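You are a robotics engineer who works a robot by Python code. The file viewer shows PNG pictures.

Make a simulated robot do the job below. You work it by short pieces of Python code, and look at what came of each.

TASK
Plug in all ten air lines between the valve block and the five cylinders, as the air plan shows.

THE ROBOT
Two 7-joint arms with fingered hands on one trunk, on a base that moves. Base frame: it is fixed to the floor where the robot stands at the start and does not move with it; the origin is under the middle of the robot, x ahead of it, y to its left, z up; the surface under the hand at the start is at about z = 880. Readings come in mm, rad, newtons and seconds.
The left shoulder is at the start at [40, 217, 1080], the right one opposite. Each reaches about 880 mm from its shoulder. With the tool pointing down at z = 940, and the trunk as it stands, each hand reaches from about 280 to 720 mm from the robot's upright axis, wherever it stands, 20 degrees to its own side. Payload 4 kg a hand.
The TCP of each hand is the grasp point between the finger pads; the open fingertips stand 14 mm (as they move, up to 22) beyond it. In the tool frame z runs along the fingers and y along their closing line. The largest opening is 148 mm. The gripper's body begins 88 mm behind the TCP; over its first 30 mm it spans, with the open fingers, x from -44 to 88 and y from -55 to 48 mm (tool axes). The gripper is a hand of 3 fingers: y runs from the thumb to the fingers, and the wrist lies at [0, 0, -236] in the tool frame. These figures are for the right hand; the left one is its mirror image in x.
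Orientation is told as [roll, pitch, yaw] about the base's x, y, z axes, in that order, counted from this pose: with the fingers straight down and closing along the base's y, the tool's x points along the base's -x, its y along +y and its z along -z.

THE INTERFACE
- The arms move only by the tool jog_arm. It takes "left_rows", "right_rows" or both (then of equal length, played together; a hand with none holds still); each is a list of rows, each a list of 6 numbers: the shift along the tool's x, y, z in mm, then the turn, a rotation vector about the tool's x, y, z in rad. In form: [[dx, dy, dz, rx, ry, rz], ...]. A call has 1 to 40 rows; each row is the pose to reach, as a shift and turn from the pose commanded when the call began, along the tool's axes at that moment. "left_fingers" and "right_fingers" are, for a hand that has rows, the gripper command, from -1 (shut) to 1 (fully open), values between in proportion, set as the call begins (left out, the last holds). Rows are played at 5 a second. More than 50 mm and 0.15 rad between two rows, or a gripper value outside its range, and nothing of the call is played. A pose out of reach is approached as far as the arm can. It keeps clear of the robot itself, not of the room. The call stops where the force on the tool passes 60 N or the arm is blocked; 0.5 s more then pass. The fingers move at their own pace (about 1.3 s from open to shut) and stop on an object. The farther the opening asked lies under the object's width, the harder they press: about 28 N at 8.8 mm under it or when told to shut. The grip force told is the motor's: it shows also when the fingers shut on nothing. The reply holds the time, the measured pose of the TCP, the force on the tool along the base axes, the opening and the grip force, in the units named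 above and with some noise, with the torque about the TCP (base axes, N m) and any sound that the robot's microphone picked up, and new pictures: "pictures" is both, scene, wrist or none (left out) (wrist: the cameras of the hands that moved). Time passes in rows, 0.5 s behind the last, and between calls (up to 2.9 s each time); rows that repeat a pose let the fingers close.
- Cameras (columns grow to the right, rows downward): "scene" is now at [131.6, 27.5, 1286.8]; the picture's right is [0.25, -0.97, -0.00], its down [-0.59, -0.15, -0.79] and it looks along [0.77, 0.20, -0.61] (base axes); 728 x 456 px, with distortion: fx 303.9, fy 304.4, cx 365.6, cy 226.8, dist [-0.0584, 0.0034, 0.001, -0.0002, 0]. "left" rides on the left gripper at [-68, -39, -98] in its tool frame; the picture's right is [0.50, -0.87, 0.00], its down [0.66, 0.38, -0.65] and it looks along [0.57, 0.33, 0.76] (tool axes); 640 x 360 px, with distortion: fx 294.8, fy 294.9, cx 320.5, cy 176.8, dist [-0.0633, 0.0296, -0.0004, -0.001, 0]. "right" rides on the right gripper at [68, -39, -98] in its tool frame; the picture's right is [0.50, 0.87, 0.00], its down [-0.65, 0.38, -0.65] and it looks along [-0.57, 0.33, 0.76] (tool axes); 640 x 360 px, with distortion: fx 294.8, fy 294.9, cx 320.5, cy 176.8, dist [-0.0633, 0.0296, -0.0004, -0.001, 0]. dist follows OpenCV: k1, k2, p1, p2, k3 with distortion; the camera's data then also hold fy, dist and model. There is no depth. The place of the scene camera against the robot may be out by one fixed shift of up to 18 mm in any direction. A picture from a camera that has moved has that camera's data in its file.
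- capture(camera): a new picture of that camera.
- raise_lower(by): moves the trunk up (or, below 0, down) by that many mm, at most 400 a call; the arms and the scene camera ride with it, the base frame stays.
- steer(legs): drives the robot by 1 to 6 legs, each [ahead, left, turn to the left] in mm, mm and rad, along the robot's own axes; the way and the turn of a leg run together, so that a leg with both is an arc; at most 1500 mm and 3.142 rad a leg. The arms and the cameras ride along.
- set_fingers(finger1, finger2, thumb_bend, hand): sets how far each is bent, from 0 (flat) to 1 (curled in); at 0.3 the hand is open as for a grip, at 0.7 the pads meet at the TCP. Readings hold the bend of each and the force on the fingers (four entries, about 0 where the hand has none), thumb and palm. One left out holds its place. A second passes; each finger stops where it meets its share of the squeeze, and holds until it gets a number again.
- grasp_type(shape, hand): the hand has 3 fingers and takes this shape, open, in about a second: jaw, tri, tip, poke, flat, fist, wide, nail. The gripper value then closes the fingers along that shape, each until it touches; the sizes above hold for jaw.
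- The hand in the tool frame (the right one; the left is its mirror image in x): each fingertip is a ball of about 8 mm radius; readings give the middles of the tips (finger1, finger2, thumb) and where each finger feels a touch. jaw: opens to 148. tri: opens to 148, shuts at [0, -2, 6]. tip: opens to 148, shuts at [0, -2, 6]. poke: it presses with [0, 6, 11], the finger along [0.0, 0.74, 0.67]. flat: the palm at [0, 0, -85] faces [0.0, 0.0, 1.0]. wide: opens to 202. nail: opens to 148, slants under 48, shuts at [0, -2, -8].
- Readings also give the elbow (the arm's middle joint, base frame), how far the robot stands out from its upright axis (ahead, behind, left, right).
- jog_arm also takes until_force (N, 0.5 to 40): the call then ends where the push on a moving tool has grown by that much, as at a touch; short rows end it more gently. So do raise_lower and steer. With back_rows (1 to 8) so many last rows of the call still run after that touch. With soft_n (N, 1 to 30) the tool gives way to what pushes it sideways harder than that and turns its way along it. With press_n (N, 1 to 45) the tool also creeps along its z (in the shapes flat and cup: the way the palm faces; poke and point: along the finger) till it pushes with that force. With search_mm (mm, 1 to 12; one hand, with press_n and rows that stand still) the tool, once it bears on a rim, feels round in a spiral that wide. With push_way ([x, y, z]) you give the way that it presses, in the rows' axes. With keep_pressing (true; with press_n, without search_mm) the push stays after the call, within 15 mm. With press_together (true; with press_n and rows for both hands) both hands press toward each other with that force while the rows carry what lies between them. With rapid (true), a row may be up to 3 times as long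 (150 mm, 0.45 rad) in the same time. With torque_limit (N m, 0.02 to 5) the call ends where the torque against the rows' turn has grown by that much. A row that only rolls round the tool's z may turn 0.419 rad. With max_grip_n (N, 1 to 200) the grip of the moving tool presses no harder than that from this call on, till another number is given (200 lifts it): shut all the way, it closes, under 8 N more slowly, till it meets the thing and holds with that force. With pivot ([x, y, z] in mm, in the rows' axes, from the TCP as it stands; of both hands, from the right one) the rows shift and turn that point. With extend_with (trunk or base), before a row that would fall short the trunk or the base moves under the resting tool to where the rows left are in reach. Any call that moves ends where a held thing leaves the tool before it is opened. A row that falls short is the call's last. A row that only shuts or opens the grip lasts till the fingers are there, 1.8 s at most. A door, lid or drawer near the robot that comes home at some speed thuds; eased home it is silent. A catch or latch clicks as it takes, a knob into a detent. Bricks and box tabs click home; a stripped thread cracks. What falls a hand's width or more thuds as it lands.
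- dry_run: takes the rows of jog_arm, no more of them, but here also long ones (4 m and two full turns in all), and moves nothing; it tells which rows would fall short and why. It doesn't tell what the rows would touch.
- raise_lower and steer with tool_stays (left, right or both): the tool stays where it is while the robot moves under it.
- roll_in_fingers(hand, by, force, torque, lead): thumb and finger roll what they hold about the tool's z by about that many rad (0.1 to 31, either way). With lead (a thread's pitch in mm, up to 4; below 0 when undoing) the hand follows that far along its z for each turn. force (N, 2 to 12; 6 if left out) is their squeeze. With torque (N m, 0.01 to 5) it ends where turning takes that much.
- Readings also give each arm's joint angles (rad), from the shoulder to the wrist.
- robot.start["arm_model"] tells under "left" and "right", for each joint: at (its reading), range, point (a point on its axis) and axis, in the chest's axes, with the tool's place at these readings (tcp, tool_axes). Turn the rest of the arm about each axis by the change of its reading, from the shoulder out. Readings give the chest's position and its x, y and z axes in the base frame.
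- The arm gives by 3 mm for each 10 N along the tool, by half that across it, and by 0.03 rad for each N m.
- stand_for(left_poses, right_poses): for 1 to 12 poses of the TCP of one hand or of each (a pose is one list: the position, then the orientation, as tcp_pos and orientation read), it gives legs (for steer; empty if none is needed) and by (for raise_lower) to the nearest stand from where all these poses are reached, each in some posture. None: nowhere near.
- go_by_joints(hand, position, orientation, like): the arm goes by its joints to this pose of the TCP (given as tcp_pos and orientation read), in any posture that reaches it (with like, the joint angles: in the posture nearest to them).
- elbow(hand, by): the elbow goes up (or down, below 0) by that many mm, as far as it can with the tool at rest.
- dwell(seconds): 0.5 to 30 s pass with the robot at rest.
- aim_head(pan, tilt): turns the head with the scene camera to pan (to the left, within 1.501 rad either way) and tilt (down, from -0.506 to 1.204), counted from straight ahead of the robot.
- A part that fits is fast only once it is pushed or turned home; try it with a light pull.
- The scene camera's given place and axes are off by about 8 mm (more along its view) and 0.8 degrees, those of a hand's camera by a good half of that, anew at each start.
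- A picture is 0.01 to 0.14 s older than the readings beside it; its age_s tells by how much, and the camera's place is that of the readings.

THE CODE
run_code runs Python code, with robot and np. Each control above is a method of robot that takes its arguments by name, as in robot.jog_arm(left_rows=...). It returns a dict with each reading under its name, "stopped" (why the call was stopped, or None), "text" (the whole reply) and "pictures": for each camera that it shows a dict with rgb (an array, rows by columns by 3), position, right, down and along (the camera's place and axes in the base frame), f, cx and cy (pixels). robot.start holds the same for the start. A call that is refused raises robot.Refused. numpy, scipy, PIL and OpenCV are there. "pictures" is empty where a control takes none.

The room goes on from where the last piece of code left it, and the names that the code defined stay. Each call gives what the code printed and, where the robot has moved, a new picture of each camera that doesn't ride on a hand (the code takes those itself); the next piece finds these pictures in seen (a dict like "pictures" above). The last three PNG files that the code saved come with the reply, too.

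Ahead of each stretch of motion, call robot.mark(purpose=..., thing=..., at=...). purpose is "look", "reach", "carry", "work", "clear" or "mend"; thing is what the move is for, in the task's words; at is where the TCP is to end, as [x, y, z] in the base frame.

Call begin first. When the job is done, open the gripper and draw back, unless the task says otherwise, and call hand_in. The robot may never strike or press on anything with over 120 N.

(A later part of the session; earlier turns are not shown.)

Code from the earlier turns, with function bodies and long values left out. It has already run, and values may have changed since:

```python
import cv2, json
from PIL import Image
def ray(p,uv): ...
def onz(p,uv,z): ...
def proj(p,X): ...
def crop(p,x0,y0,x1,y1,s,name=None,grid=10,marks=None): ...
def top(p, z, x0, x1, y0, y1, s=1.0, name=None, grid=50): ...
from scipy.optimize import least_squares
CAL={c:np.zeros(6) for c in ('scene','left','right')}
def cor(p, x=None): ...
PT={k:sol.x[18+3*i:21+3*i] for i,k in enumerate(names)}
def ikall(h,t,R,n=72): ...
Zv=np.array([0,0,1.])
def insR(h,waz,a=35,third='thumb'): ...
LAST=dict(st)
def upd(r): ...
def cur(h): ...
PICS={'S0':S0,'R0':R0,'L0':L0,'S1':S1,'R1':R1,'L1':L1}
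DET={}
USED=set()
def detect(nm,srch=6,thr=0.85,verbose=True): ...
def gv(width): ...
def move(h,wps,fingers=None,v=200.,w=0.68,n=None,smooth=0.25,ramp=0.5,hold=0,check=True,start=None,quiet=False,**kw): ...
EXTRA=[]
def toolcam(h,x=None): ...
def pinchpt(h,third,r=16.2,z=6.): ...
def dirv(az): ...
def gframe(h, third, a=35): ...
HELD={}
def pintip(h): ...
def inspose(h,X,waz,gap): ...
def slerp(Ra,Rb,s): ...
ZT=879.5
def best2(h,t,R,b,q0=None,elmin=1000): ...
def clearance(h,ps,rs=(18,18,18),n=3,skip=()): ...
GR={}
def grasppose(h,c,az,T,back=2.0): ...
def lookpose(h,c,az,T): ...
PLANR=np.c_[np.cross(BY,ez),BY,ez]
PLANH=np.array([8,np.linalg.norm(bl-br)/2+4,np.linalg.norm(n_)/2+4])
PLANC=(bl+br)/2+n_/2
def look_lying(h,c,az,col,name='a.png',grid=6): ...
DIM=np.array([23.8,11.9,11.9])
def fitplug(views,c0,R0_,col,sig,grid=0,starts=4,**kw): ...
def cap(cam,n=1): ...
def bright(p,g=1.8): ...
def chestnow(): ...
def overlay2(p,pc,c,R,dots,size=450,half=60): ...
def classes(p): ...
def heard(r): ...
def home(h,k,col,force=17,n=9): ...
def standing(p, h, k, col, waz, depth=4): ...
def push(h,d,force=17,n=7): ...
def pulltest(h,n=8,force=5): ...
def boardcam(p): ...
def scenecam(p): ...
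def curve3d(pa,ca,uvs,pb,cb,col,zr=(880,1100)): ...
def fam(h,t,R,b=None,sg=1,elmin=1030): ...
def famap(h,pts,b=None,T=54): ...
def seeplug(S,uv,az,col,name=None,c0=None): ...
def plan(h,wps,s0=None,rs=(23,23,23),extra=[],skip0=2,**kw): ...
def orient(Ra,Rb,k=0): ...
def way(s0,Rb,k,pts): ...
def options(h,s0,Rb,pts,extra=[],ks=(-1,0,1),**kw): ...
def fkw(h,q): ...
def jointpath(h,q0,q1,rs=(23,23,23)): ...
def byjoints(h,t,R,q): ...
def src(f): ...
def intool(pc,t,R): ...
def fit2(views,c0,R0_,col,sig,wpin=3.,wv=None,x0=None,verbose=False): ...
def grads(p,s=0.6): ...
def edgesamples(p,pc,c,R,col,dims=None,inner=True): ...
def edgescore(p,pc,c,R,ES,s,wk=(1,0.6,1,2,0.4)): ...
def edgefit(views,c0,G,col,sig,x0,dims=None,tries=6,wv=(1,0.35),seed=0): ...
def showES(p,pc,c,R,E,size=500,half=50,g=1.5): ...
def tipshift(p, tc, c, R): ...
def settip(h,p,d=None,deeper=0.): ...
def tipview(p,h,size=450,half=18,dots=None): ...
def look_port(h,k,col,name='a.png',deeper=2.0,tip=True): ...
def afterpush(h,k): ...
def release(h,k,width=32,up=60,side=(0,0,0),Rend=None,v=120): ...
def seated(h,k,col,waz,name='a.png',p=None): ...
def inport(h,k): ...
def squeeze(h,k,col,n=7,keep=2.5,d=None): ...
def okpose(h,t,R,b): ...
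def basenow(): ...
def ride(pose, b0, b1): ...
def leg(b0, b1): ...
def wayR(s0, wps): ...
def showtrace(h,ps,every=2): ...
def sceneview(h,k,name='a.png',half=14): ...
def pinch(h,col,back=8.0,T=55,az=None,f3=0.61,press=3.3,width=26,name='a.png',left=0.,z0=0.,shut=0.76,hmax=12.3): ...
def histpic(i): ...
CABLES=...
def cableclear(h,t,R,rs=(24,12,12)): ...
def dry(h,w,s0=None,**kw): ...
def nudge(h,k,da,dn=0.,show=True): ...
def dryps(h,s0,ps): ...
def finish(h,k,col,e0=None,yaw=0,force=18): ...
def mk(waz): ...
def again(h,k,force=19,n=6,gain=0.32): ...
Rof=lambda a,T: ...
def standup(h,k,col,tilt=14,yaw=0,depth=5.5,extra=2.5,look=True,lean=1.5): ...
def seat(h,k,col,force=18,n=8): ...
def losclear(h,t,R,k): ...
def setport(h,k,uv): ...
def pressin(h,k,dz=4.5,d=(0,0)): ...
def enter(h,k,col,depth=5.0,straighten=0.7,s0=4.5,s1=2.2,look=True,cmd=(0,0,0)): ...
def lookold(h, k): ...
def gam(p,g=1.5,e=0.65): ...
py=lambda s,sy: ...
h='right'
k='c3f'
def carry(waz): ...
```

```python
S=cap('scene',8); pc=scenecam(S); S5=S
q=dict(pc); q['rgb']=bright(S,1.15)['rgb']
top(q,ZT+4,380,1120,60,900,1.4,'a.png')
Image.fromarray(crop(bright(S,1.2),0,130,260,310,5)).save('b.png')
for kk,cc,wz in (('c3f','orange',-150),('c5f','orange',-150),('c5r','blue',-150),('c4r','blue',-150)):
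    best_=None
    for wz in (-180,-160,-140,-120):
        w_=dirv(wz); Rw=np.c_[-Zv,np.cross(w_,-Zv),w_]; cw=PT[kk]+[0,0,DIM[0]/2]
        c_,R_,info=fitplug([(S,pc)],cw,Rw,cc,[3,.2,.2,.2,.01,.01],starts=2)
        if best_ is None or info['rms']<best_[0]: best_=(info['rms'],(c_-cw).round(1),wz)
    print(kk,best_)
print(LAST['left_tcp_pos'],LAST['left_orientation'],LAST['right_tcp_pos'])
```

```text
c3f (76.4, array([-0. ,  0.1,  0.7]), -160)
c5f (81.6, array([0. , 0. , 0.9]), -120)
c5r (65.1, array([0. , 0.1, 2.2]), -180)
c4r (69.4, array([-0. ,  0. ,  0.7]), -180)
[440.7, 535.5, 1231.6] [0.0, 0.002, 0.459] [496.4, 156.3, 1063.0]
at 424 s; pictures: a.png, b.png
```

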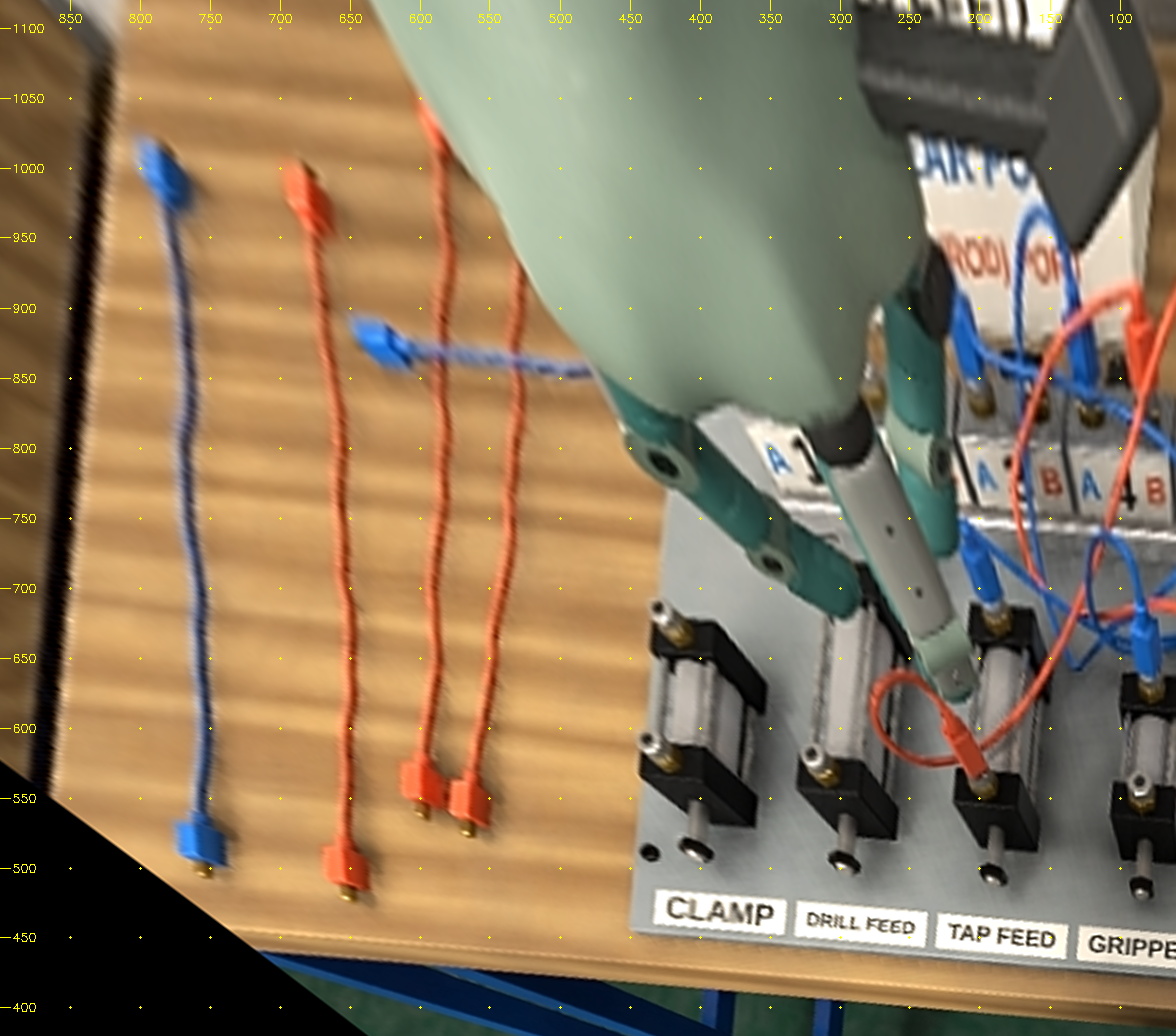

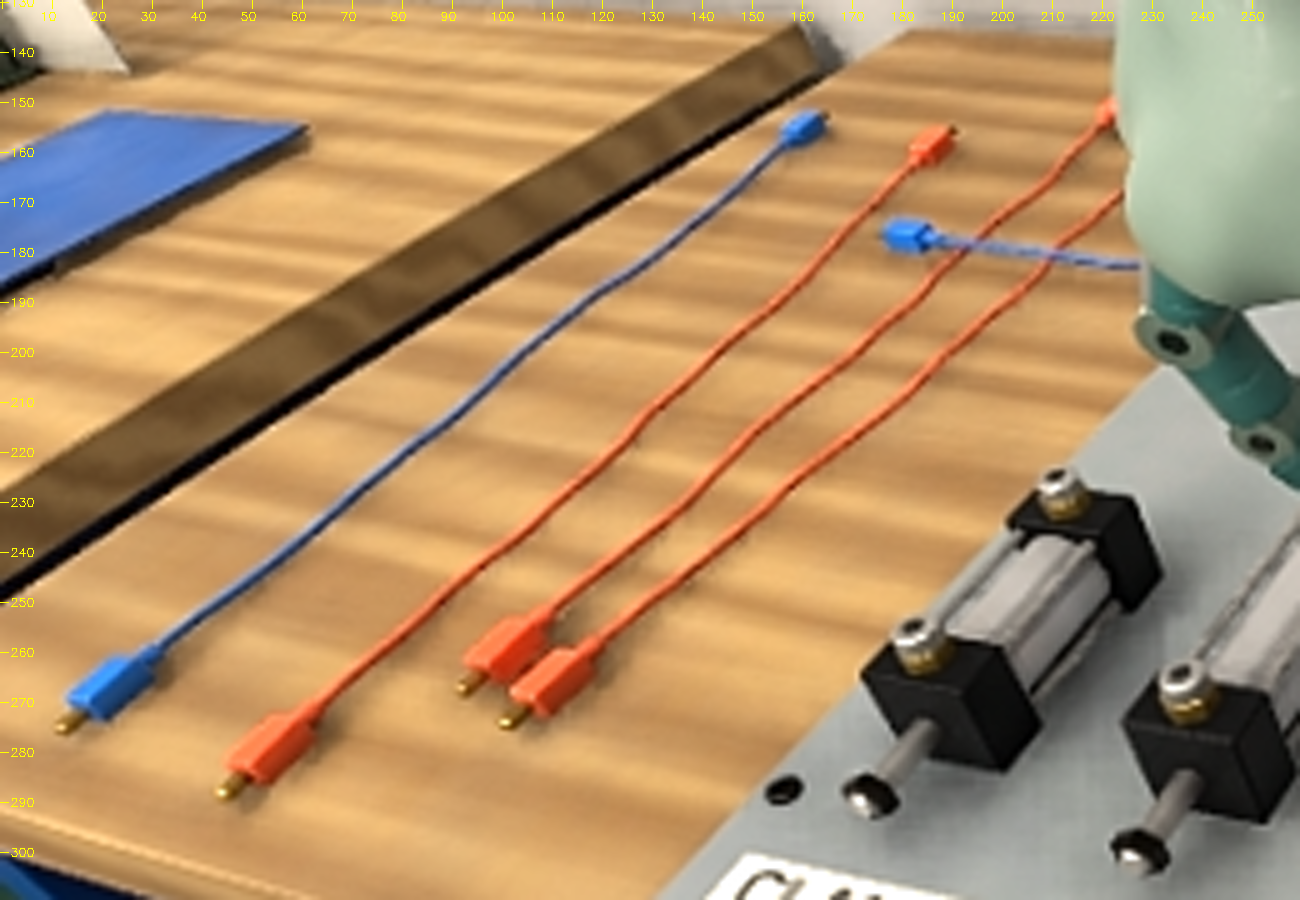

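```python
My=np.diag([1,-1,1.]); Mx=np.diag([-1,1,1.])
c_,Rb=chestnow(); t,R=cur('right'); tc_,Rc_=Rb.T@(t-c_),Rb.T@R
qr,er,_=ikall('right',tc_,Rc_,360); ql,el,_=ikall('left',My@tc_,My@Rc_@Mx,360)
i=np.linalg.norm(qr-np.array(LAST['right_joint angles']),axis=1).argmin(); print(qr[i].round(2),er[i].round())
j=np.argsort(np.linalg.norm(el-My@er[i],axis=1))[:4]; print(ql[j].round(2),el[j].round())
print(PLANC.round(),PLANR.round(2),PLANH)
print({k:np.round(v).tolist() for k,v in CABLES.items()})
```

```text
[ 1.97  0.35 -1.33  1.95 -2.1   2.21  1.85] [ 357. -313.  148.]
[[ 1.98  0.35 -1.33  1.95 -2.09  2.21  1.85]
 [ 1.98  0.35 -1.33  1.95  2.61 -2.21  0.27]
 [ 1.96  0.35 -1.32  1.95  2.62 -2.23  0.29]
 [ 1.96  0.35 -1.32  1.95 -2.12  2.24  1.84]] [[356. 314. 148.]
 [356. 314. 148.]
 [358. 313. 145.]
 [358. 313. 145.]]
[ 962.  290. 1011.] [[ 0.88  0.09  0.46]
 [-0.08  1.   -0.04]
 [-0.46 -0.    0.89]] [  8.         211.95468378 149.22620495]
{'L7': [[744.0, 107.0, 987.0], [744.0, 119.0, 1003.0], [737.0, 138.0, 992.0], [729.0, 149.0, 976.0], [718.0, 156.0, 961.0], [707.0, 161.0, 946.0], [695.0, 164.0, 932.0], [667.0, 157.0, 906.0]], 'L8': [[738.0, 39.0, 987.0], [738.0, 37.0, 1008.0], [736.0, 18.0, 1024.0], [732.0, -10.0, 1020.0], [725.0, -33.0, 990.0], [715.0, -35.0, 950.0], [700.0, -20.0, 900.0]], 'L6': [[750.0, 174.0, 985.0], [745.0, 160.0, 972.0], [730.0, 135.0, 972.0], [727.0, 105.0, 968.0], [722.0, 70.0, 958.0], [712.0, 45.0, 935.0], [690.0, 35.0, 900.0]]}
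at 424 s; pictures: none, as the robot has not moved
```

```python
L='left'
HELD[L]=(Mx@HELD['right'][0],None)
G=gframe(L,'f1',37); HELD[L]=(pinchpt(L,'f1',11.5)+G@[6.5,0,-1.3],G); print(pintip(L))
picks={'L2n':(500,650,178),'L2f':(975,680,10),'L5':(872,628,85),'L4n':(548,565,175),'L3n':(560,598,178),'L1n':(515,755,180),'L1f':(990,780,10),'fr95':(700,490,95),'fr60':(880,600,60),'fr30':(850,560,20),'fr120':(620,620,115)}
ins={'v3B45':('v3B',45),'v3B137':('v3B',137),'c4f':('c4f',150),'c4f180':('c4f',180),'v1A':('v1A',137),'v2B':('v2B',137),'c2r':('c2r',150),'c1r':('c1r',150),'c1f':('c1f',150),'c1f110':('c1f',110),'c2f':('c2f',150)}
bs=[(135,260,-0.45),(139,310,-0.45),(139,310,-0.25),(143,360,-0.45),(143,360,-0.25),(143,360,-0.08),(147,410,-0.45),(147,410,-0.25)]
print(' '*8+''.join('%17s'%(b,) for b in bs))
for n,(x,y,a) in picks.items(): print('%-8s'%n+''.join('%17s'%okpose(L,*grasppose(L,np.array([x,y,0.]),a,53,8),[*b,-2]) for b in bs))
for n,(k_,wz) in ins.items():
    t,R=inspose(L,PT[k_],wz,5); R2=insR(L,wz,14,'f1')
    print('%-8s'%n+''.join('%17s'%('%.1f,%.1f'%(fam(L,t,R,[*b,-2])[0],fam(L,t,R2,[*b,-2])[0])) for b in bs))
```

```text
[-9.8611113   5.69348228 30.90115193]
        (135, 260, -0.45)(139, 310, -0.45)(139, 310, -0.25)(143, 360, -0.45)(143, 360, -0.25)(143, 360, -0.08)(147, 410, -0.45)(147, 410, -0.25)
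L2n             -1.0/-1.0        -1.0/-1.0         0.2/-1.0         0.2/-1.0         0.4/-1.0         0.4/-1.0         0.4/-1.0         0.5/-1.0
L2f              0.5/ 1.0         0.4/ 0.8         0.5/ 0.9         0.3/ 0.6         0.4/ 0.7         0.5/ 0.8         0.2/ 0.5         0.3/ 0.5
L5               0.2/ 0.6         0.2/ 0.5         0.3/ 0.5         0.2/ 0.5         0.3/ 0.5        -1.0/-1.0         0.3/ 0.4         0.3/ 0.4
L4n              0.1/-1.0         0.3/-1.0         0.3/-1.0         0.4/-1.0         0.4/-1.0         0.4/-1.0         0.5/-1.0         0.5/-1.0
L3n              0.0/-1.0         0.2/-1.0         0.3/-1.0         0.3/-1.0         0.4/-1.0         0.3/-1.0         0.5/-1.0         0.4/-1.0
L1n             -1.0/-1.0        -1.0/-1.0        -1.0/-1.0        -1.0/-1.0         0.1/-1.0         0.2/-1.0        -1.0/-1.0         0.2/-1.0
L1f              0.8/ 0.8         0.8/ 1.0         0.8/ 0.8         0.5/ 1.0         0.6/ 1.0         0.7/ 0.7         0.4/ 0.8         0.5/ 0.9
fr95             0.2/ 0.2         0.2/ 0.2         0.3/ 0.2         0.3/ 0.1         0.3/ 0.1         0.3/ 0.1         0.3/ 0.0         0.3/ 0.0
fr60             0.1/ 0.4         0.2/ 0.6         0.3/ 0.4         0.2/ 0.6         0.3/ 0.5         0.3/ 0.3         0.2/ 0.6         0.3/ 0.6
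fr30            -1.0/-1.0        -1.0/ 0.1         0.1/ 0.1        -1.0/ 0.2         0.1/ 0.2         0.2/ 0.1         0.0/ 0.3         0.1/ 0.3
fr120            0.1/-1.0         0.1/ 0.0         0.2/ 0.1         0.2/ 0.0         0.3/ 0.1         0.3/ 0.0         0.2/-1.0         0.3/-1.0
v3B45             0.7,0.8          0.4,0.7        -1.0,-1.0         -1.0,0.4        -1.0,-1.0        -1.0,-1.0        -1.0,-1.0        -1.0,-1.0
v3B137            0.6,0.8          0.7,0.8          0.7,0.5          0.7,0.7          0.6,0.4         0.4,-1.0          0.7,0.5          0.5,0.1
c4f               0.2,0.5          0.4,0.5          0.3,0.3          0.4,0.4          0.2,0.2          0.1,0.0          0.3,0.3          0.1,0.1
c4f180            0.4,0.6          0.3,0.4          0.1,0.2          0.2,0.3          0.0,0.1        -1.0,-1.0          0.1,0.2        -1.0,-1.0
v1A               0.5,0.8          0.5,0.9          0.7,0.9          0.5,0.9          0.7,0.8          0.8,0.6          0.6,0.9          0.8,0.7
v2B               0.5,0.9          0.6,0.9          0.8,0.7          0.7,0.9          0.8,0.6          0.6,0.3          0.7,0.7          0.7,0.4
c2r               0.1,0.4          0.1,0.5          0.3,0.7          0.2,0.6          0.4,0.8          0.5,0.6          0.3,0.7          0.5,0.6
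c1r              -1.0,0.2         -1.0,0.2          0.0,0.4         -1.0,0.3          0.1,0.4          0.2,0.6         -1.0,0.3          0.1,0.5
c1f             -1.0,-1.0        -1.0,-1.0         -1.0,0.1         -1.0,0.0         -1.0,0.2         -1.0,0.3         -1.0,0.1         -1.0,0.3
c1f110           -1.0,0.0         -1.0,0.0          0.0,0.2         -1.0,0.1          0.0,0.2          0.1,0.4         -1.0,0.1          0.0,0.3
c2f              -1.0,0.0         -1.0,0.1         -1.0,0.3         -1.0,0.2          0.0,0.4          0.1,0.5          0.0,0.3          0.2,0.5
at 424 s; pictures: none, as the robot has not moved
```

```python
h='right'; s0=cur(h); Rpk=insR(h,-100,8,'f1'); tp=np.array([570,-225,1170.])
w=wayR(s0,[(s0[0]+[0,-40,60],slerp(s0[1],Rpk,0.15)),(tp,Rpk)])
ps=plan(h,w,s0)
robot.mark(purpose='clear',thing='right hand away from the board',at=tp.tolist())
r=move(h,w,start=s0)
S6=cap('scene',8); Image.fromarray(crop(bright(S6,1.2),290,150,450,310,7)).save('a.png')
```

```text
rows 13 [(131.8, 'plug c3f', 'f2', 0), (136.1, 'plug c4r', 'th', 0), (143.1, 'plug c5f', 'f1', 2)]
cost 0.91 end [ 2.9  1.2 -2.1  1.7 -2.1  2.8 -0.5] elbow [ 438. -439. 1233.] min margin 0.07 (j1) elbow z options 1233..1233
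every row is in reach
stopped: None | t 427.4 | chest [116.1, 9.1, 1078.2]
tcp_pos [567.6, -223.9, 1170.2]; orientation [-0.071, -0.122, 1.922]; ft_force [0.5, -0.3, -0.5]; wrist_torque [-0.03, -0.01, 0.01]; grip_width 32.4; gripper_force 0.1; bend [0.61, 0.61, 0.61]; finger forces [0.0, 0.1, 0.0, 0.0, 0.0, 0.0]; fingertips [[20.5, 11.6, 6.5], [-20.7, 12.1, 6.0], [0.3, -24.5, 6.4]]; joint angles [2.883, 1.19, -2.082, 1.759, -2.162, 2.82, -0.476]; elbow [435.9, -437.8, 1230.1]
  * right joints allow a turn about the tool's z of: [3.491, -2.618]
at 427 s; pictures: scene, a.png
```

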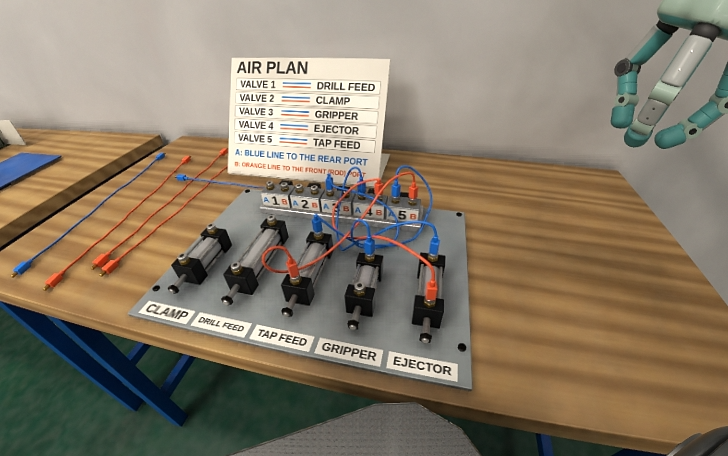

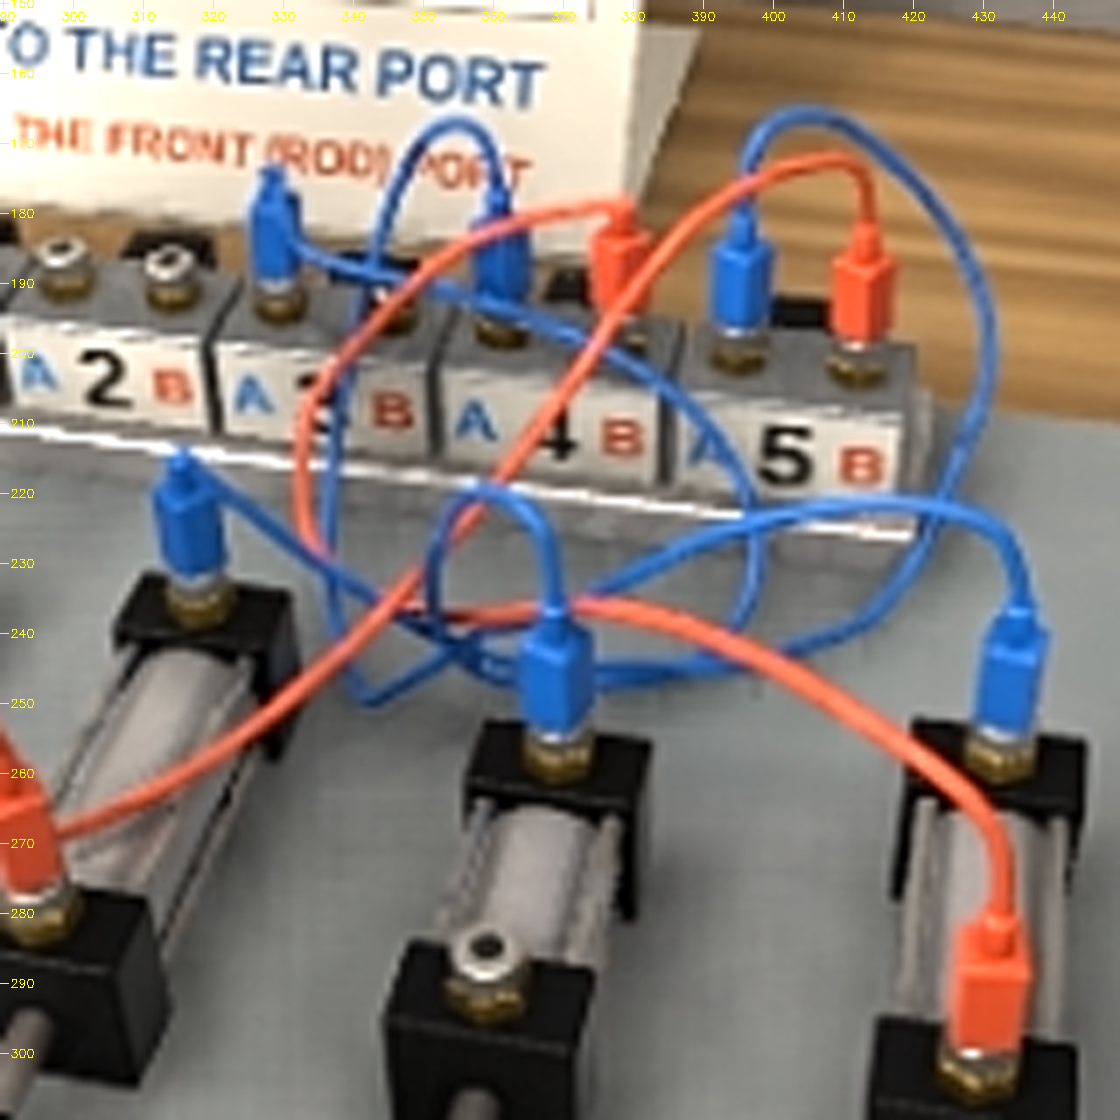

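```python
b0=basenow(); b1=np.array([135,285,-0.45]); lg=leg(b0,b1); print(b0,lg)
tl_=ride(cur('left'),b0,b1); 
robot.mark(purpose='reach',thing='spare orange line on the left',at=tl_[0].round().tolist())
r=upd(robot.steer(legs=[lg])); print(r['stopped'],r['robot x, y, heading'],r['left_tcp_pos'],heard(r))
r=upd(robot.aim_head(pan=0.66,tilt=0.68))
S7=cap('scene',8); PL1=cap('left',8)
Image.fromarray(cv2.resize(bright(S7,1.15)['rgb'],None,fx=2,fy=2,interpolation=cv2.INTER_CUBIC)).save('a.png')
Image.fromarray(cv2.resize(PL1['rgb'],None,fx=2,fy=2,interpolation=cv2.INTER_CUBIC)).save('b.png')
```

```text
[107.7   13.2    0.46] [29.7, 281.3, -0.91]
None [136.9, 284.9, -0.446] [755.1, 346.2, 1231.7] []
at 432 s; pictures: scene, a.png, b.png
```

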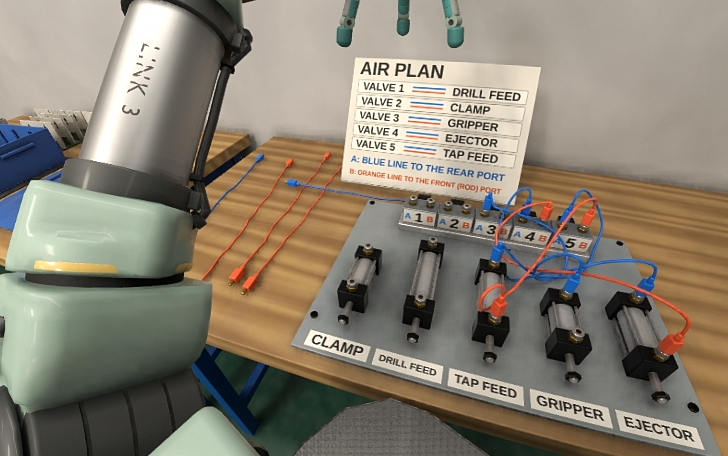

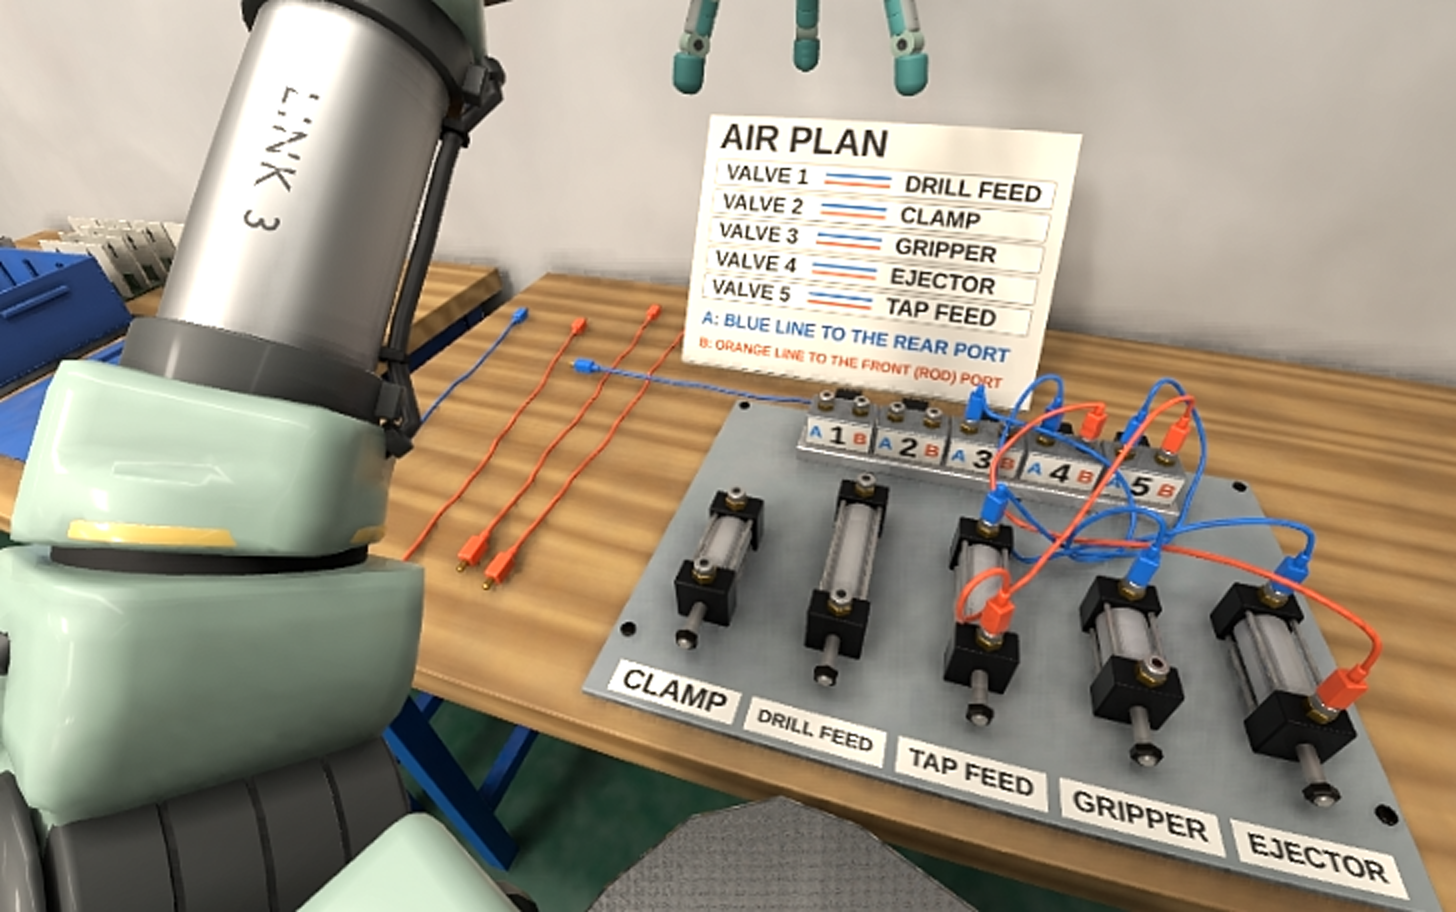

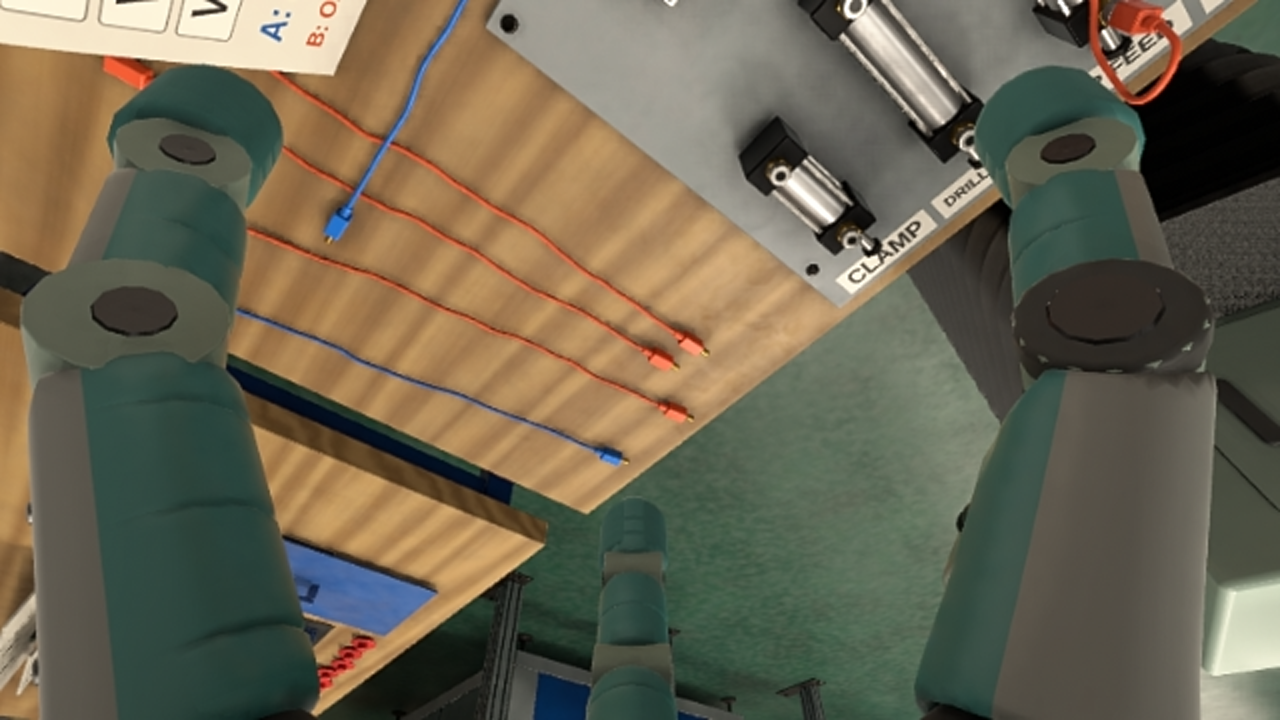

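```python
PICS['S7']=S7; PICS['PL1']=PL1; detect('S7',srch=8); detect('PL1',srch=8,thr=0.8)
pc7=scenecam(S7); pc6=scenecam(S6); print((pc7['position']-cor(S7)['position']).round(1))
Image.fromarray(crop(bright(S7,1.2),470,175,630,300,8,marks=proj(pc7,np.array([PT['v3B']])))).save('a.png')
print(len(EXTRA))
print(list(PICS))
```

```text
code50:18: RuntimeWarning: invalid value encountered in sqrt
  n=cc(V,M)+1e-6; sg,st_=cc(V*g,M),cc(V,M*T); c=(cc(V*g,M*T)-sg*st_/n)/np.sqrt(np.maximum((cc(V*g*g,M)-sg*sg/n),n*9)*np.maximum(cc(V,M*T*T)-st_*st_/n,1e-3))
code50:18: RuntimeWarning: divide by zero encountered in divide
  n=cc(V,M)+1e-6; sg,st_=cc(V*g,M),cc(V,M*T); c=(cc(V*g,M*T)-sg*st_/n)/np.sqrt(np.maximum((cc(V*g*g,M)-sg*sg/n),n*9)*np.maximum(cc(V,M*T*T)-st_*st_/n,1e-3))
code50:18: RuntimeWarning: invalid value encountered in divide
  n=cc(V,M)+1e-6; sg,st_=cc(V*g,M),cc(V,M*T); c=(cc(V*g,M*T)-sg*st_/n)/np.sqrt(np.maximum((cc(V*g*g,M)-sg*sg/n),n*9)*np.maximum(cc(V,M*T*T)-st_*st_/n,1e-3))
S7 c1f:0.98(-0.8,-0.4) c1r:0.99(-1.0,-0.4) c2f:0.98(-0.8,-0.1) c2r:0.98(-1.1,0.0) v1A:0.95(-0.7,-0.3) v1B:0.98(-1.0,-0.2) v2A:0.98(-1.3,0.0) v2B:0.96(-1.3,0.0)
PL1 c1f:0.93(-1.3,0.6) c1r:0.97(-1.4,0.6)
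[0.3 0.1 0.4]
2
['S0', 'R0', 'L0', 'S1', 'R1', 'L1', 'R2', 'S2', 'R3', 'R7', 'S7', 'R15', 'S20', 'PL1']
at 432 s; pictures: a.png
```

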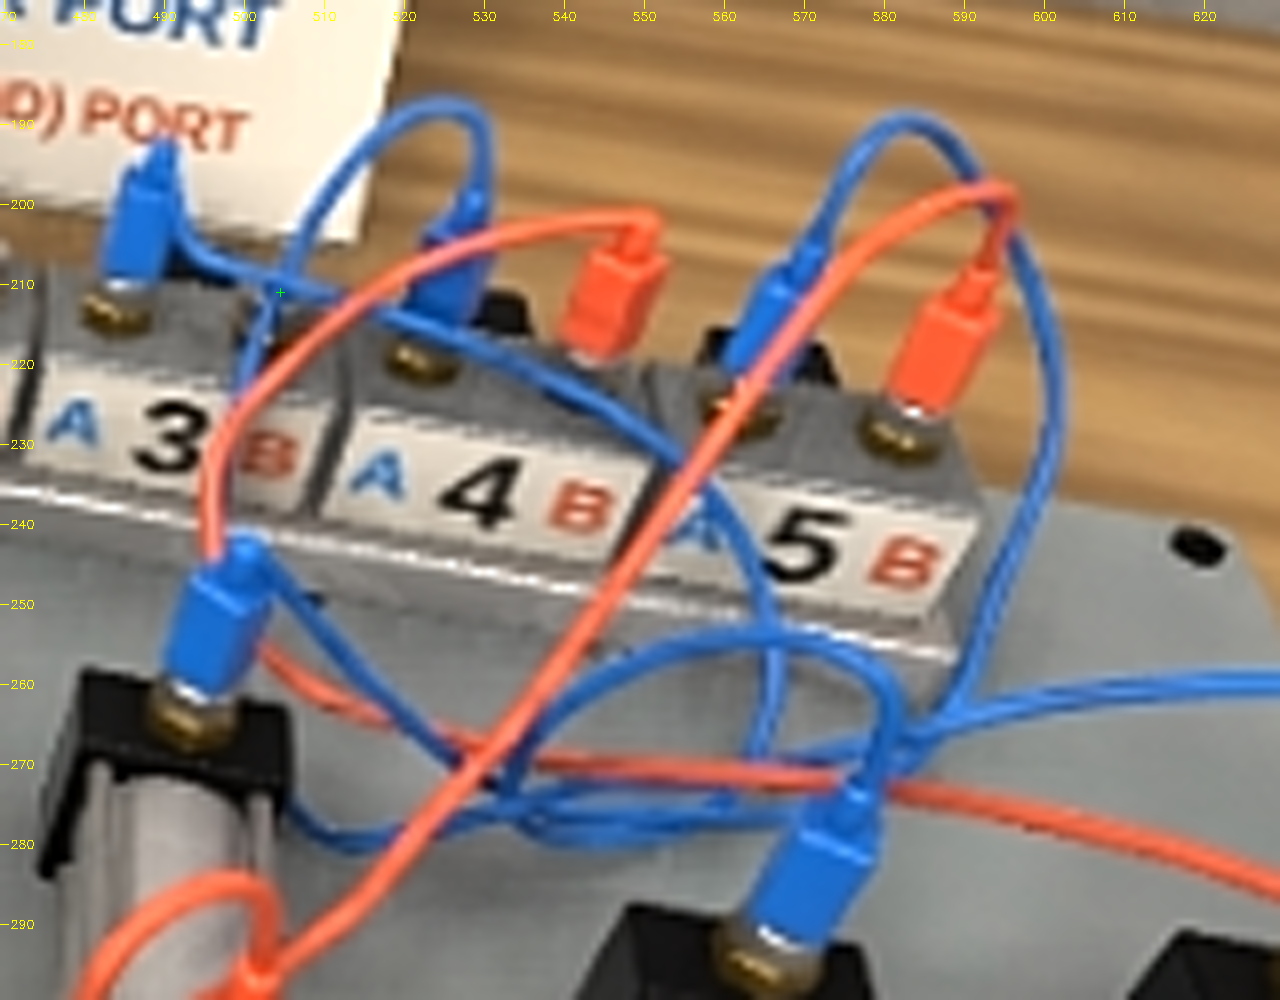

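```python
for kk in [kk for kk in DET if kk[0]=='S7' and kk[1] not in ('c1f','c1r','c2f','c2r','v1A','v1B','v2A','v2B')]: del DET[kk]
h='left'
c,az=seeplug(S7,(289,162),10,'orange','a.png')
print(onz(pc7,(283,171),ZT+3).round(),onz(pc7,(277,178),ZT+2).round())
for wz in (20,30,35,45):
    t,R=inspose(h,PT['v3B'],wz,-3); R2=insR(h,wz,14,'f1'); t2=PT['v3B']+[0,0,20]-R2@pinchpt(h,'f1',11.5)
    print(wz,okpose(h,t,R,None),okpose(h,t2,R2,None),clearance(h,[(t,R)],(24,12,12),2,skip=('port v3B',)),clearance(h,[(t2,R2)],(20,18,18),2,skip=('port v3B',)),cableclear(h,t,R),losclear(h,t,R,'v3B'))
s0=cur(h); T=53; tl,Rl=lookpose(h,c,az,T); tg,Rg=grasppose(h,c,az,T,8)
pts=[(s0[0]+[20,130,-20],0.4),(tl+[-70,-25,90],0.9),(tl,1)]
options(h,s0,Rl,pts,extra=[(tg,Rg)],w=0.72)
print(best2(h,tg,Rg,[*basenow(),-2])); print(LAST['left_joint angles'])
```

```text
plug [971.7 675.1 885.5] az 6.1 27.4
[929. 675. 882.] [892. 676. 882.]
20 -1.0/-1.0  0.6/ 0.2 [(4.0, 'plug v3A', 'f2', 0), (7.2, 'plug v4A', 'th', 0)] [(-2.5, 'plug v4A', 'th', 0), (2.0, 'plug v3A', 'f2', 0)] {'L7': (3, 'f2'), 'L8': (70, 'th'), 'L6': (-3, 'f2')} {'L7': 33, 'L8': 135, 'L6': 24}
30 -1.0/-1.0  0.7/ 0.3 [(4.6, 'plug v3A', 'f2', 0), (9.3, 'plug v4A', 'th', 0)] [(-0.9, 'plug v4A', 'th', 0), (5.7, 'plug v3A', 'f2', 0)] {'L7': (1, 'f2'), 'L8': (77, 'th'), 'L6': (-3, 'f2')} {'L7': 33, 'L8': 124, 'L6': 24}
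35 -1.0/-1.0  0.7/ 0.3 [(4.9, 'plug v3A', 'f2', 0), (10.4, 'plug v4A', 'th', 0)] [(0.6, 'plug v4A', 'th', 0), (7.4, 'plug v3A', 'f1', 0)] {'L7': (0, 'f2'), 'L8': (81, 'th'), 'L6': (-4, 'f2')} {'L7': 33, 'L8': 118, 'L6': 24}
45  0.6/ 0.2  0.8/ 0.4 [(3.0, 'plug v3A', 'f1', 0), (12.2, 'plug v4A', 'th', 0)] [(3.0, 'plug v3A', 'f1', 0), (4.1, 'plug v4A', 'th', 0)] {'L7': (-1, 'f2'), 'L8': (85, 'th'), 'L6': (-4, 'f2')} {'L7': 32, 'L8': 111, 'L6': 24}
k 0 twist -0.0 rows 16 cost 0.83 end [ 1.9  1.3 -2.2  1.3 -2.3  0.7 -1.3] elbow [ 515.  729. 1103.] min margin 0.19 (j3) elbow z options 945..1127
 [+1] 0.60 [1.8, 0.3, 2.0, 1.3, 2.0, 1.0, 2.4] E[630, 440, 1130] [-1] 1.06 [0.8, 1.3, -0.6, 1.3, 1.1, -1.1, 1.9] E[510, 730, 1010] D547
[2.461, 0.365, -2.412, 0.644, -1.855, 2.642, -2.573]
at 432 s; pictures: a.png
```

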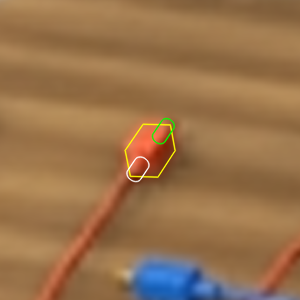

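```python
w=way(s0,Rl,0,pts); ps=plan(h,w,s0,extra=[(tg,Rg)],w=0.72)
robot.mark(purpose='reach',thing='far plug of a spare orange line',at=tg.round().tolist())
r=move(h,w,fingers=gv(28),w=0.72,start=s0)
c,az=look_lying(h,c,az,'orange')
```

```text
rows 16 [(0.8, 'table', 'th', 14), (79.1, 'plan', 'camera', 14), (198.3, 'board', 'camera', 14)]
cost 0.83 end [ 1.9  1.3 -2.2  1.3 -2.3  0.7 -1.3] elbow [ 515.  729. 1103.] min margin 0.19 (j3) elbow z options 945..1127
every row is in reach
stopped: None | t 436.6 | chest [142.1, 283.1, 1078.9]
tcp_pos [950.7, 673.9, 916.4]; orientation [0.583, -0.763, -0.657]; ft_force [0.5, 0.8, 0.1]; wrist_torque [0.0, 0.01, 0.01]; grip_width 27.4; gripper_force 0.2; bend [0.63, 0.63, 0.63]; finger forces [0.1, 0.0, 0.0, 0.1, 0.1, 0.0]; fingertips [[-18.5, 12.1, 5.6], [19.1, 11.5, 5.9], [0.4, -21.9, 6.1]]; joint angles [2.016, 1.4, -2.18, 1.428, -2.395, 0.813, -1.368]; elbow [501.8, 742.2, 1099.7]
  * left joints allow a turn about the tool's z of: [1.745, -4.538]
plug [972.9 676.1 885.6] az 1.7 {'x': [1.36, 0.8, 0.21, 0.0, 0.01, -0.08], 'n': '', 'rms': 233.3}
at 437 s; pictures: scene, a.png
```

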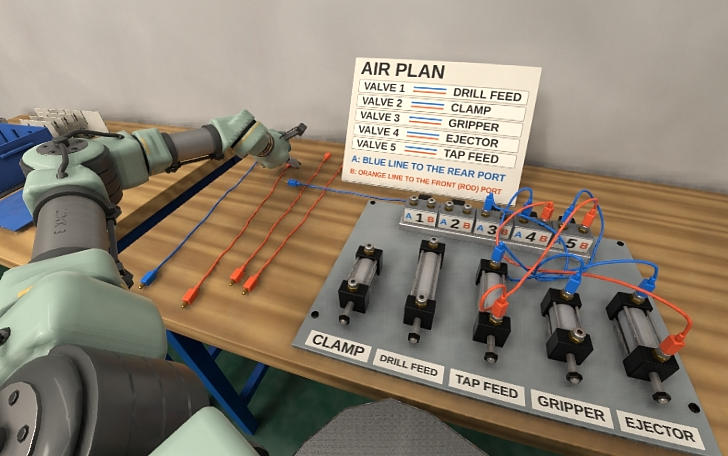

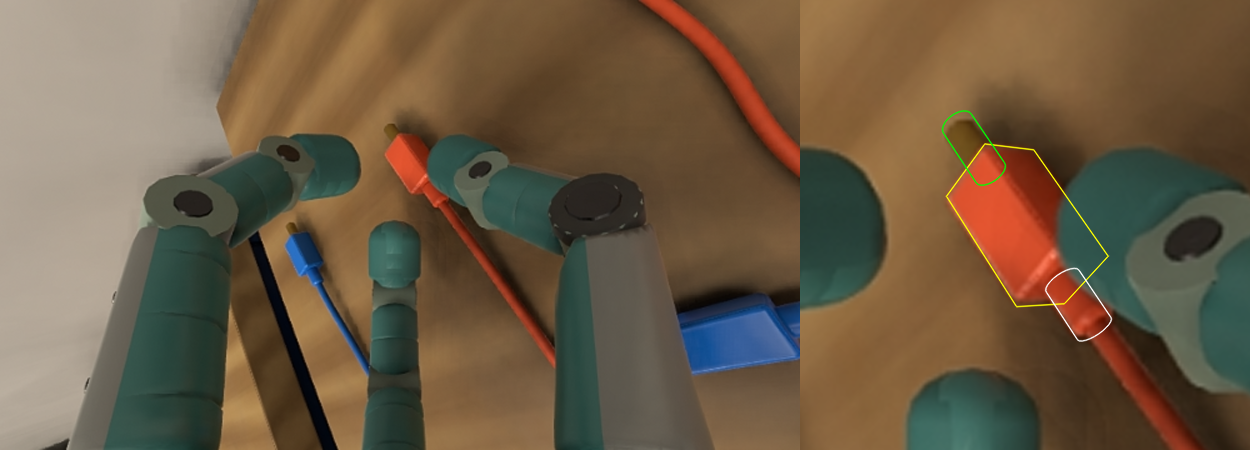

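```python
pr=GR['right']['p']; pl=GR['left']['p']; PFR,PFL=pr,pl
A=gam(pr,1.5)['rgb'] if isinstance(gam(pr,1.5),dict) else gam(pr,1.5); B=gam(pl,1.5)['rgb'] if isinstance(gam(pl,1.5),dict) else gam(pl,1.5)
a=crop({'rgb':A},110,80,580,360,3,grid=20); b=crop({'rgb':B},70,80,540,360,3,grid=20)
Image.fromarray(a).save('a.png'); Image.fromarray(b).save('b.png')
```

```text
at 437 s; pictures: a.png, b.png
```

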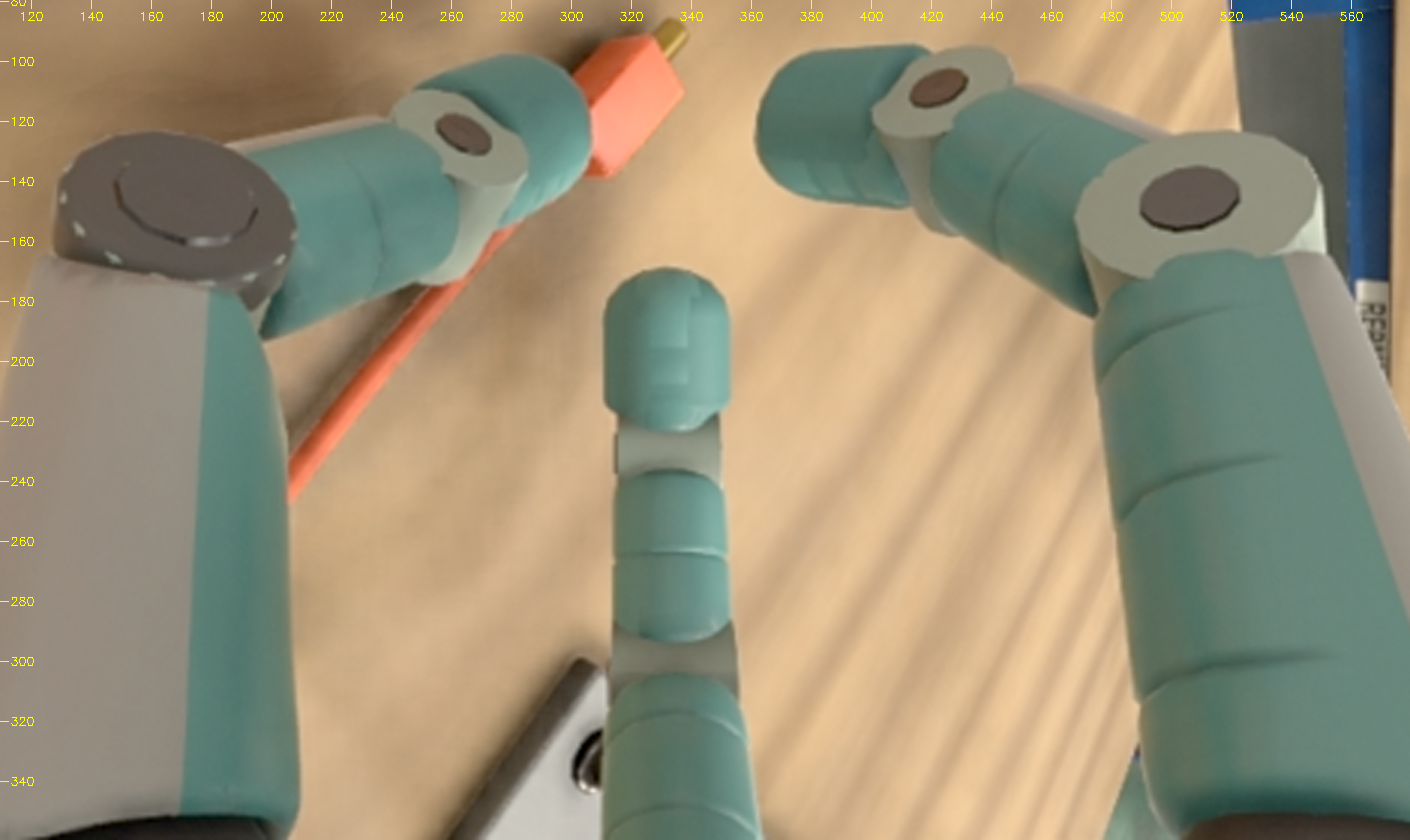

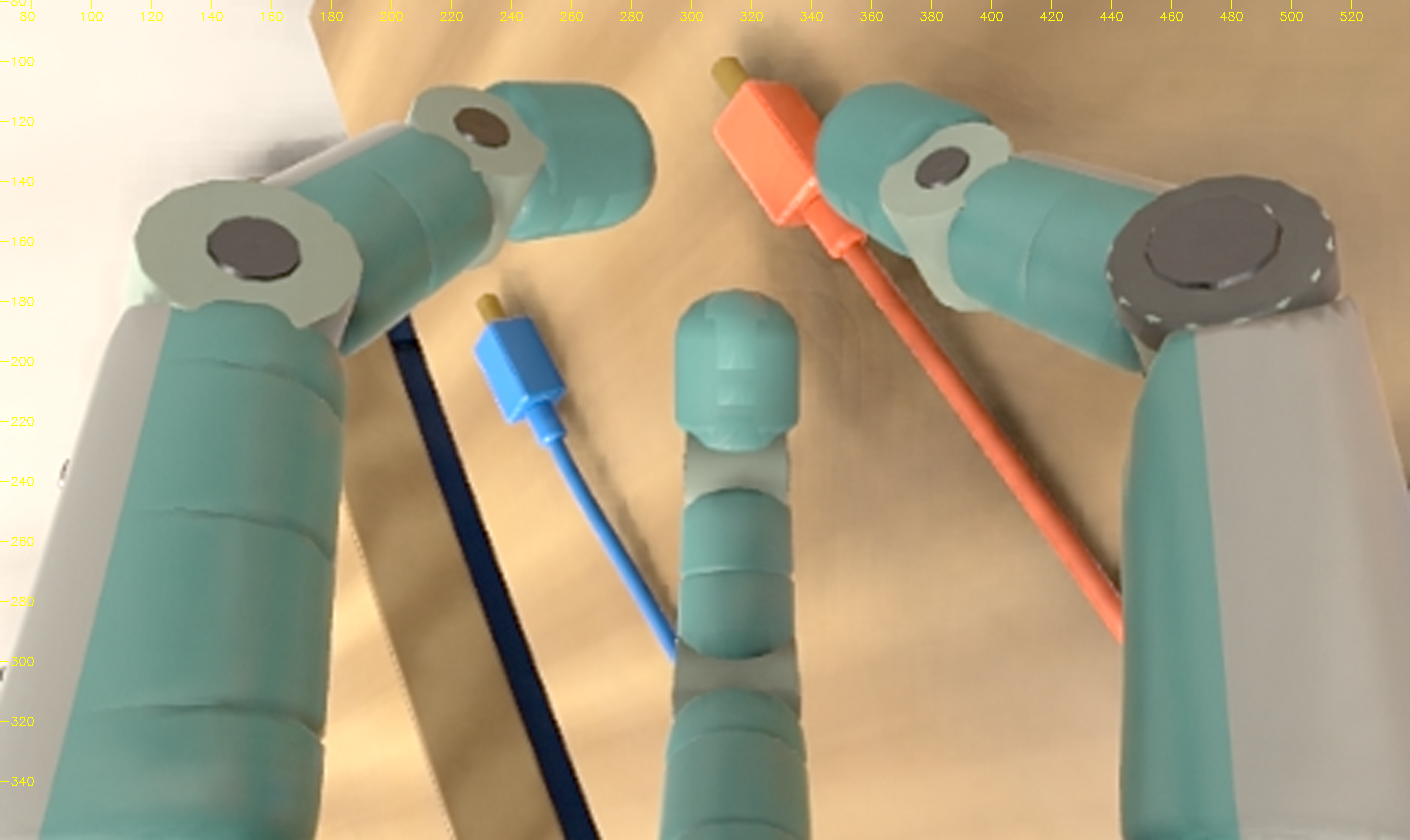

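```python
UR=np.array([(463,134),(186,197),(938,88),(1190,198),(667,267),(670,431),(670,470),(671,552),(672,642),(675,674),(680,803)],float); UR=(UR+0.5)/3-0.5+[110,80]
UL=np.array([(942,167),(1213,240),(482,127),(254,248),(737,289),(737,451),(737,489),(738,569),(737,658),(737,690),(737,819)],float); UL=(UL+0.5)/3-0.5+[70,80]
tcr=toolcam('right'); XF=[]
for i,uv in enumerate(UR):
    v=ray(tcr,uv)[0]; o_=tcr['position']
    if i<4:
        n=np.array([1,0,0.]) if i<2 else np.array([0.5,-0.866,0]); off=(8.5,10)[i%2]; XF.append(o_+v*(off-o_@n)/(v@n))
    else:
        e=np.array([-0.866,0.5,0]); J=np.array([e*a+[0,0,b] for a,b in [(22,6),(35,-15.5),(50.6,-42),(40,-88)]]); C=np.vstack([np.linspace(a,b,30) for a,b in zip(J[:-1],J[1:])])-o_
        s=C@v; j=np.linalg.norm(C-s[:,None]*v,axis=1).argmin(); XF.append(o_+v*(s[j]-(2 if i==4 else 7)))
XF=np.array(XF); print(XF.round(1).tolist()); XFL=XF*[-1,1,1]
print('before',(proj(toolcam('left'),XFL)-UL).round(1).tolist())
sol=least_squares(lambda x:np.r_[((proj(toolcam('left',x),XFL)-UL)/0.5).ravel(),x/np.array([4,4,5,.01,.01,.01])],CAL['left'],x_scale=[1,1,1,.003,.003,.003])
print(CAL['left'].round(4),sol.x.round(4),(sol.fun[:-6]*0.5).round(1).tolist()); print(np.sqrt(np.diag(np.linalg.inv(sol.jac.T@sol.jac))).round(4))
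for nm in ('L0','L1','PL1'):
    ks=[k_[1] for k_ in DET if k_[0]==nm]
    for x in (CAL['left'],sol.x): print(nm,{k_:(proj(cor(PICS[nm],x),PT[k_])-DET[nm,k_][0]).round(1).tolist() for k_ in ks})
```

```text
[[8.5, -31.9, -14.6], [10.0, -51.6, -42.2], [37.4, 11.8, -10.8], [48.9, 16.7, -42.5], [-13.0, 7.9, 9.0], [-22.8, 13.4, -14.8], [-25.4, 14.8, -19.7], [-30.4, 17.6, -29.5], [-35.6, 20.6, -39.8], [-37.3, 21.9, -43.3], [-34.9, 20.5, -60.5]]
before [[-2.5, 1.8], [-0.9, 2.3], [-5.6, 0.9], [-9.3, 2.5], [-2.5, 1.6], [-2.7, 2.3], [-2.5, 2.6], [-2.9, 3.1], [-2.6, 3.3], [-3.4, 3.2], [-4.2, 3.7]]
[ 2.7529  0.0561  1.675  -0.0031  0.0046  0.0018] [ 1.3063  0.8265 -0.1164 -0.0019  0.0065  0.0028] [0.0, 0.5, 0.3, -0.3, -0.4, -0.0, -0.1, 0.0, 0.0, 0.3, 0.1, 0.2, 0.3, 0.2, 0.1, 0.4, 0.5, 0.1, -0.3, -0.2, -0.5, -0.9]
[0.3763 0.1957 0.1356 0.0018 0.0035 0.0015]
L0 {'c1f': [0.3, 0.3], 'bFL': [0.3, 0.2]}
L0 {'c1f': [1.0, 0.8], 'bFL': [0.8, 0.6]}
L1 {'c1f': [-0.1, -0.2], 'c1r': [-0.2, -0.3], 'c2f': [-0.2, -0.2], 'bFL': [-0.2, -0.1]}
L1 {'c1f': [-0.1, 0.1], 'c1r': [0.0, 0.3], 'c2f': [-0.6, 0.3], 'bFL': [-0.1, 0.1]}
PL1 {'c1f': [-0.3, -0.7], 'c1r': [-0.4, -0.9]}
PL1 {'c1f': [-0.5, -0.7], 'c1r': [-0.4, -0.7]}
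at 437 s; pictures: none, as the robot has not moved
```

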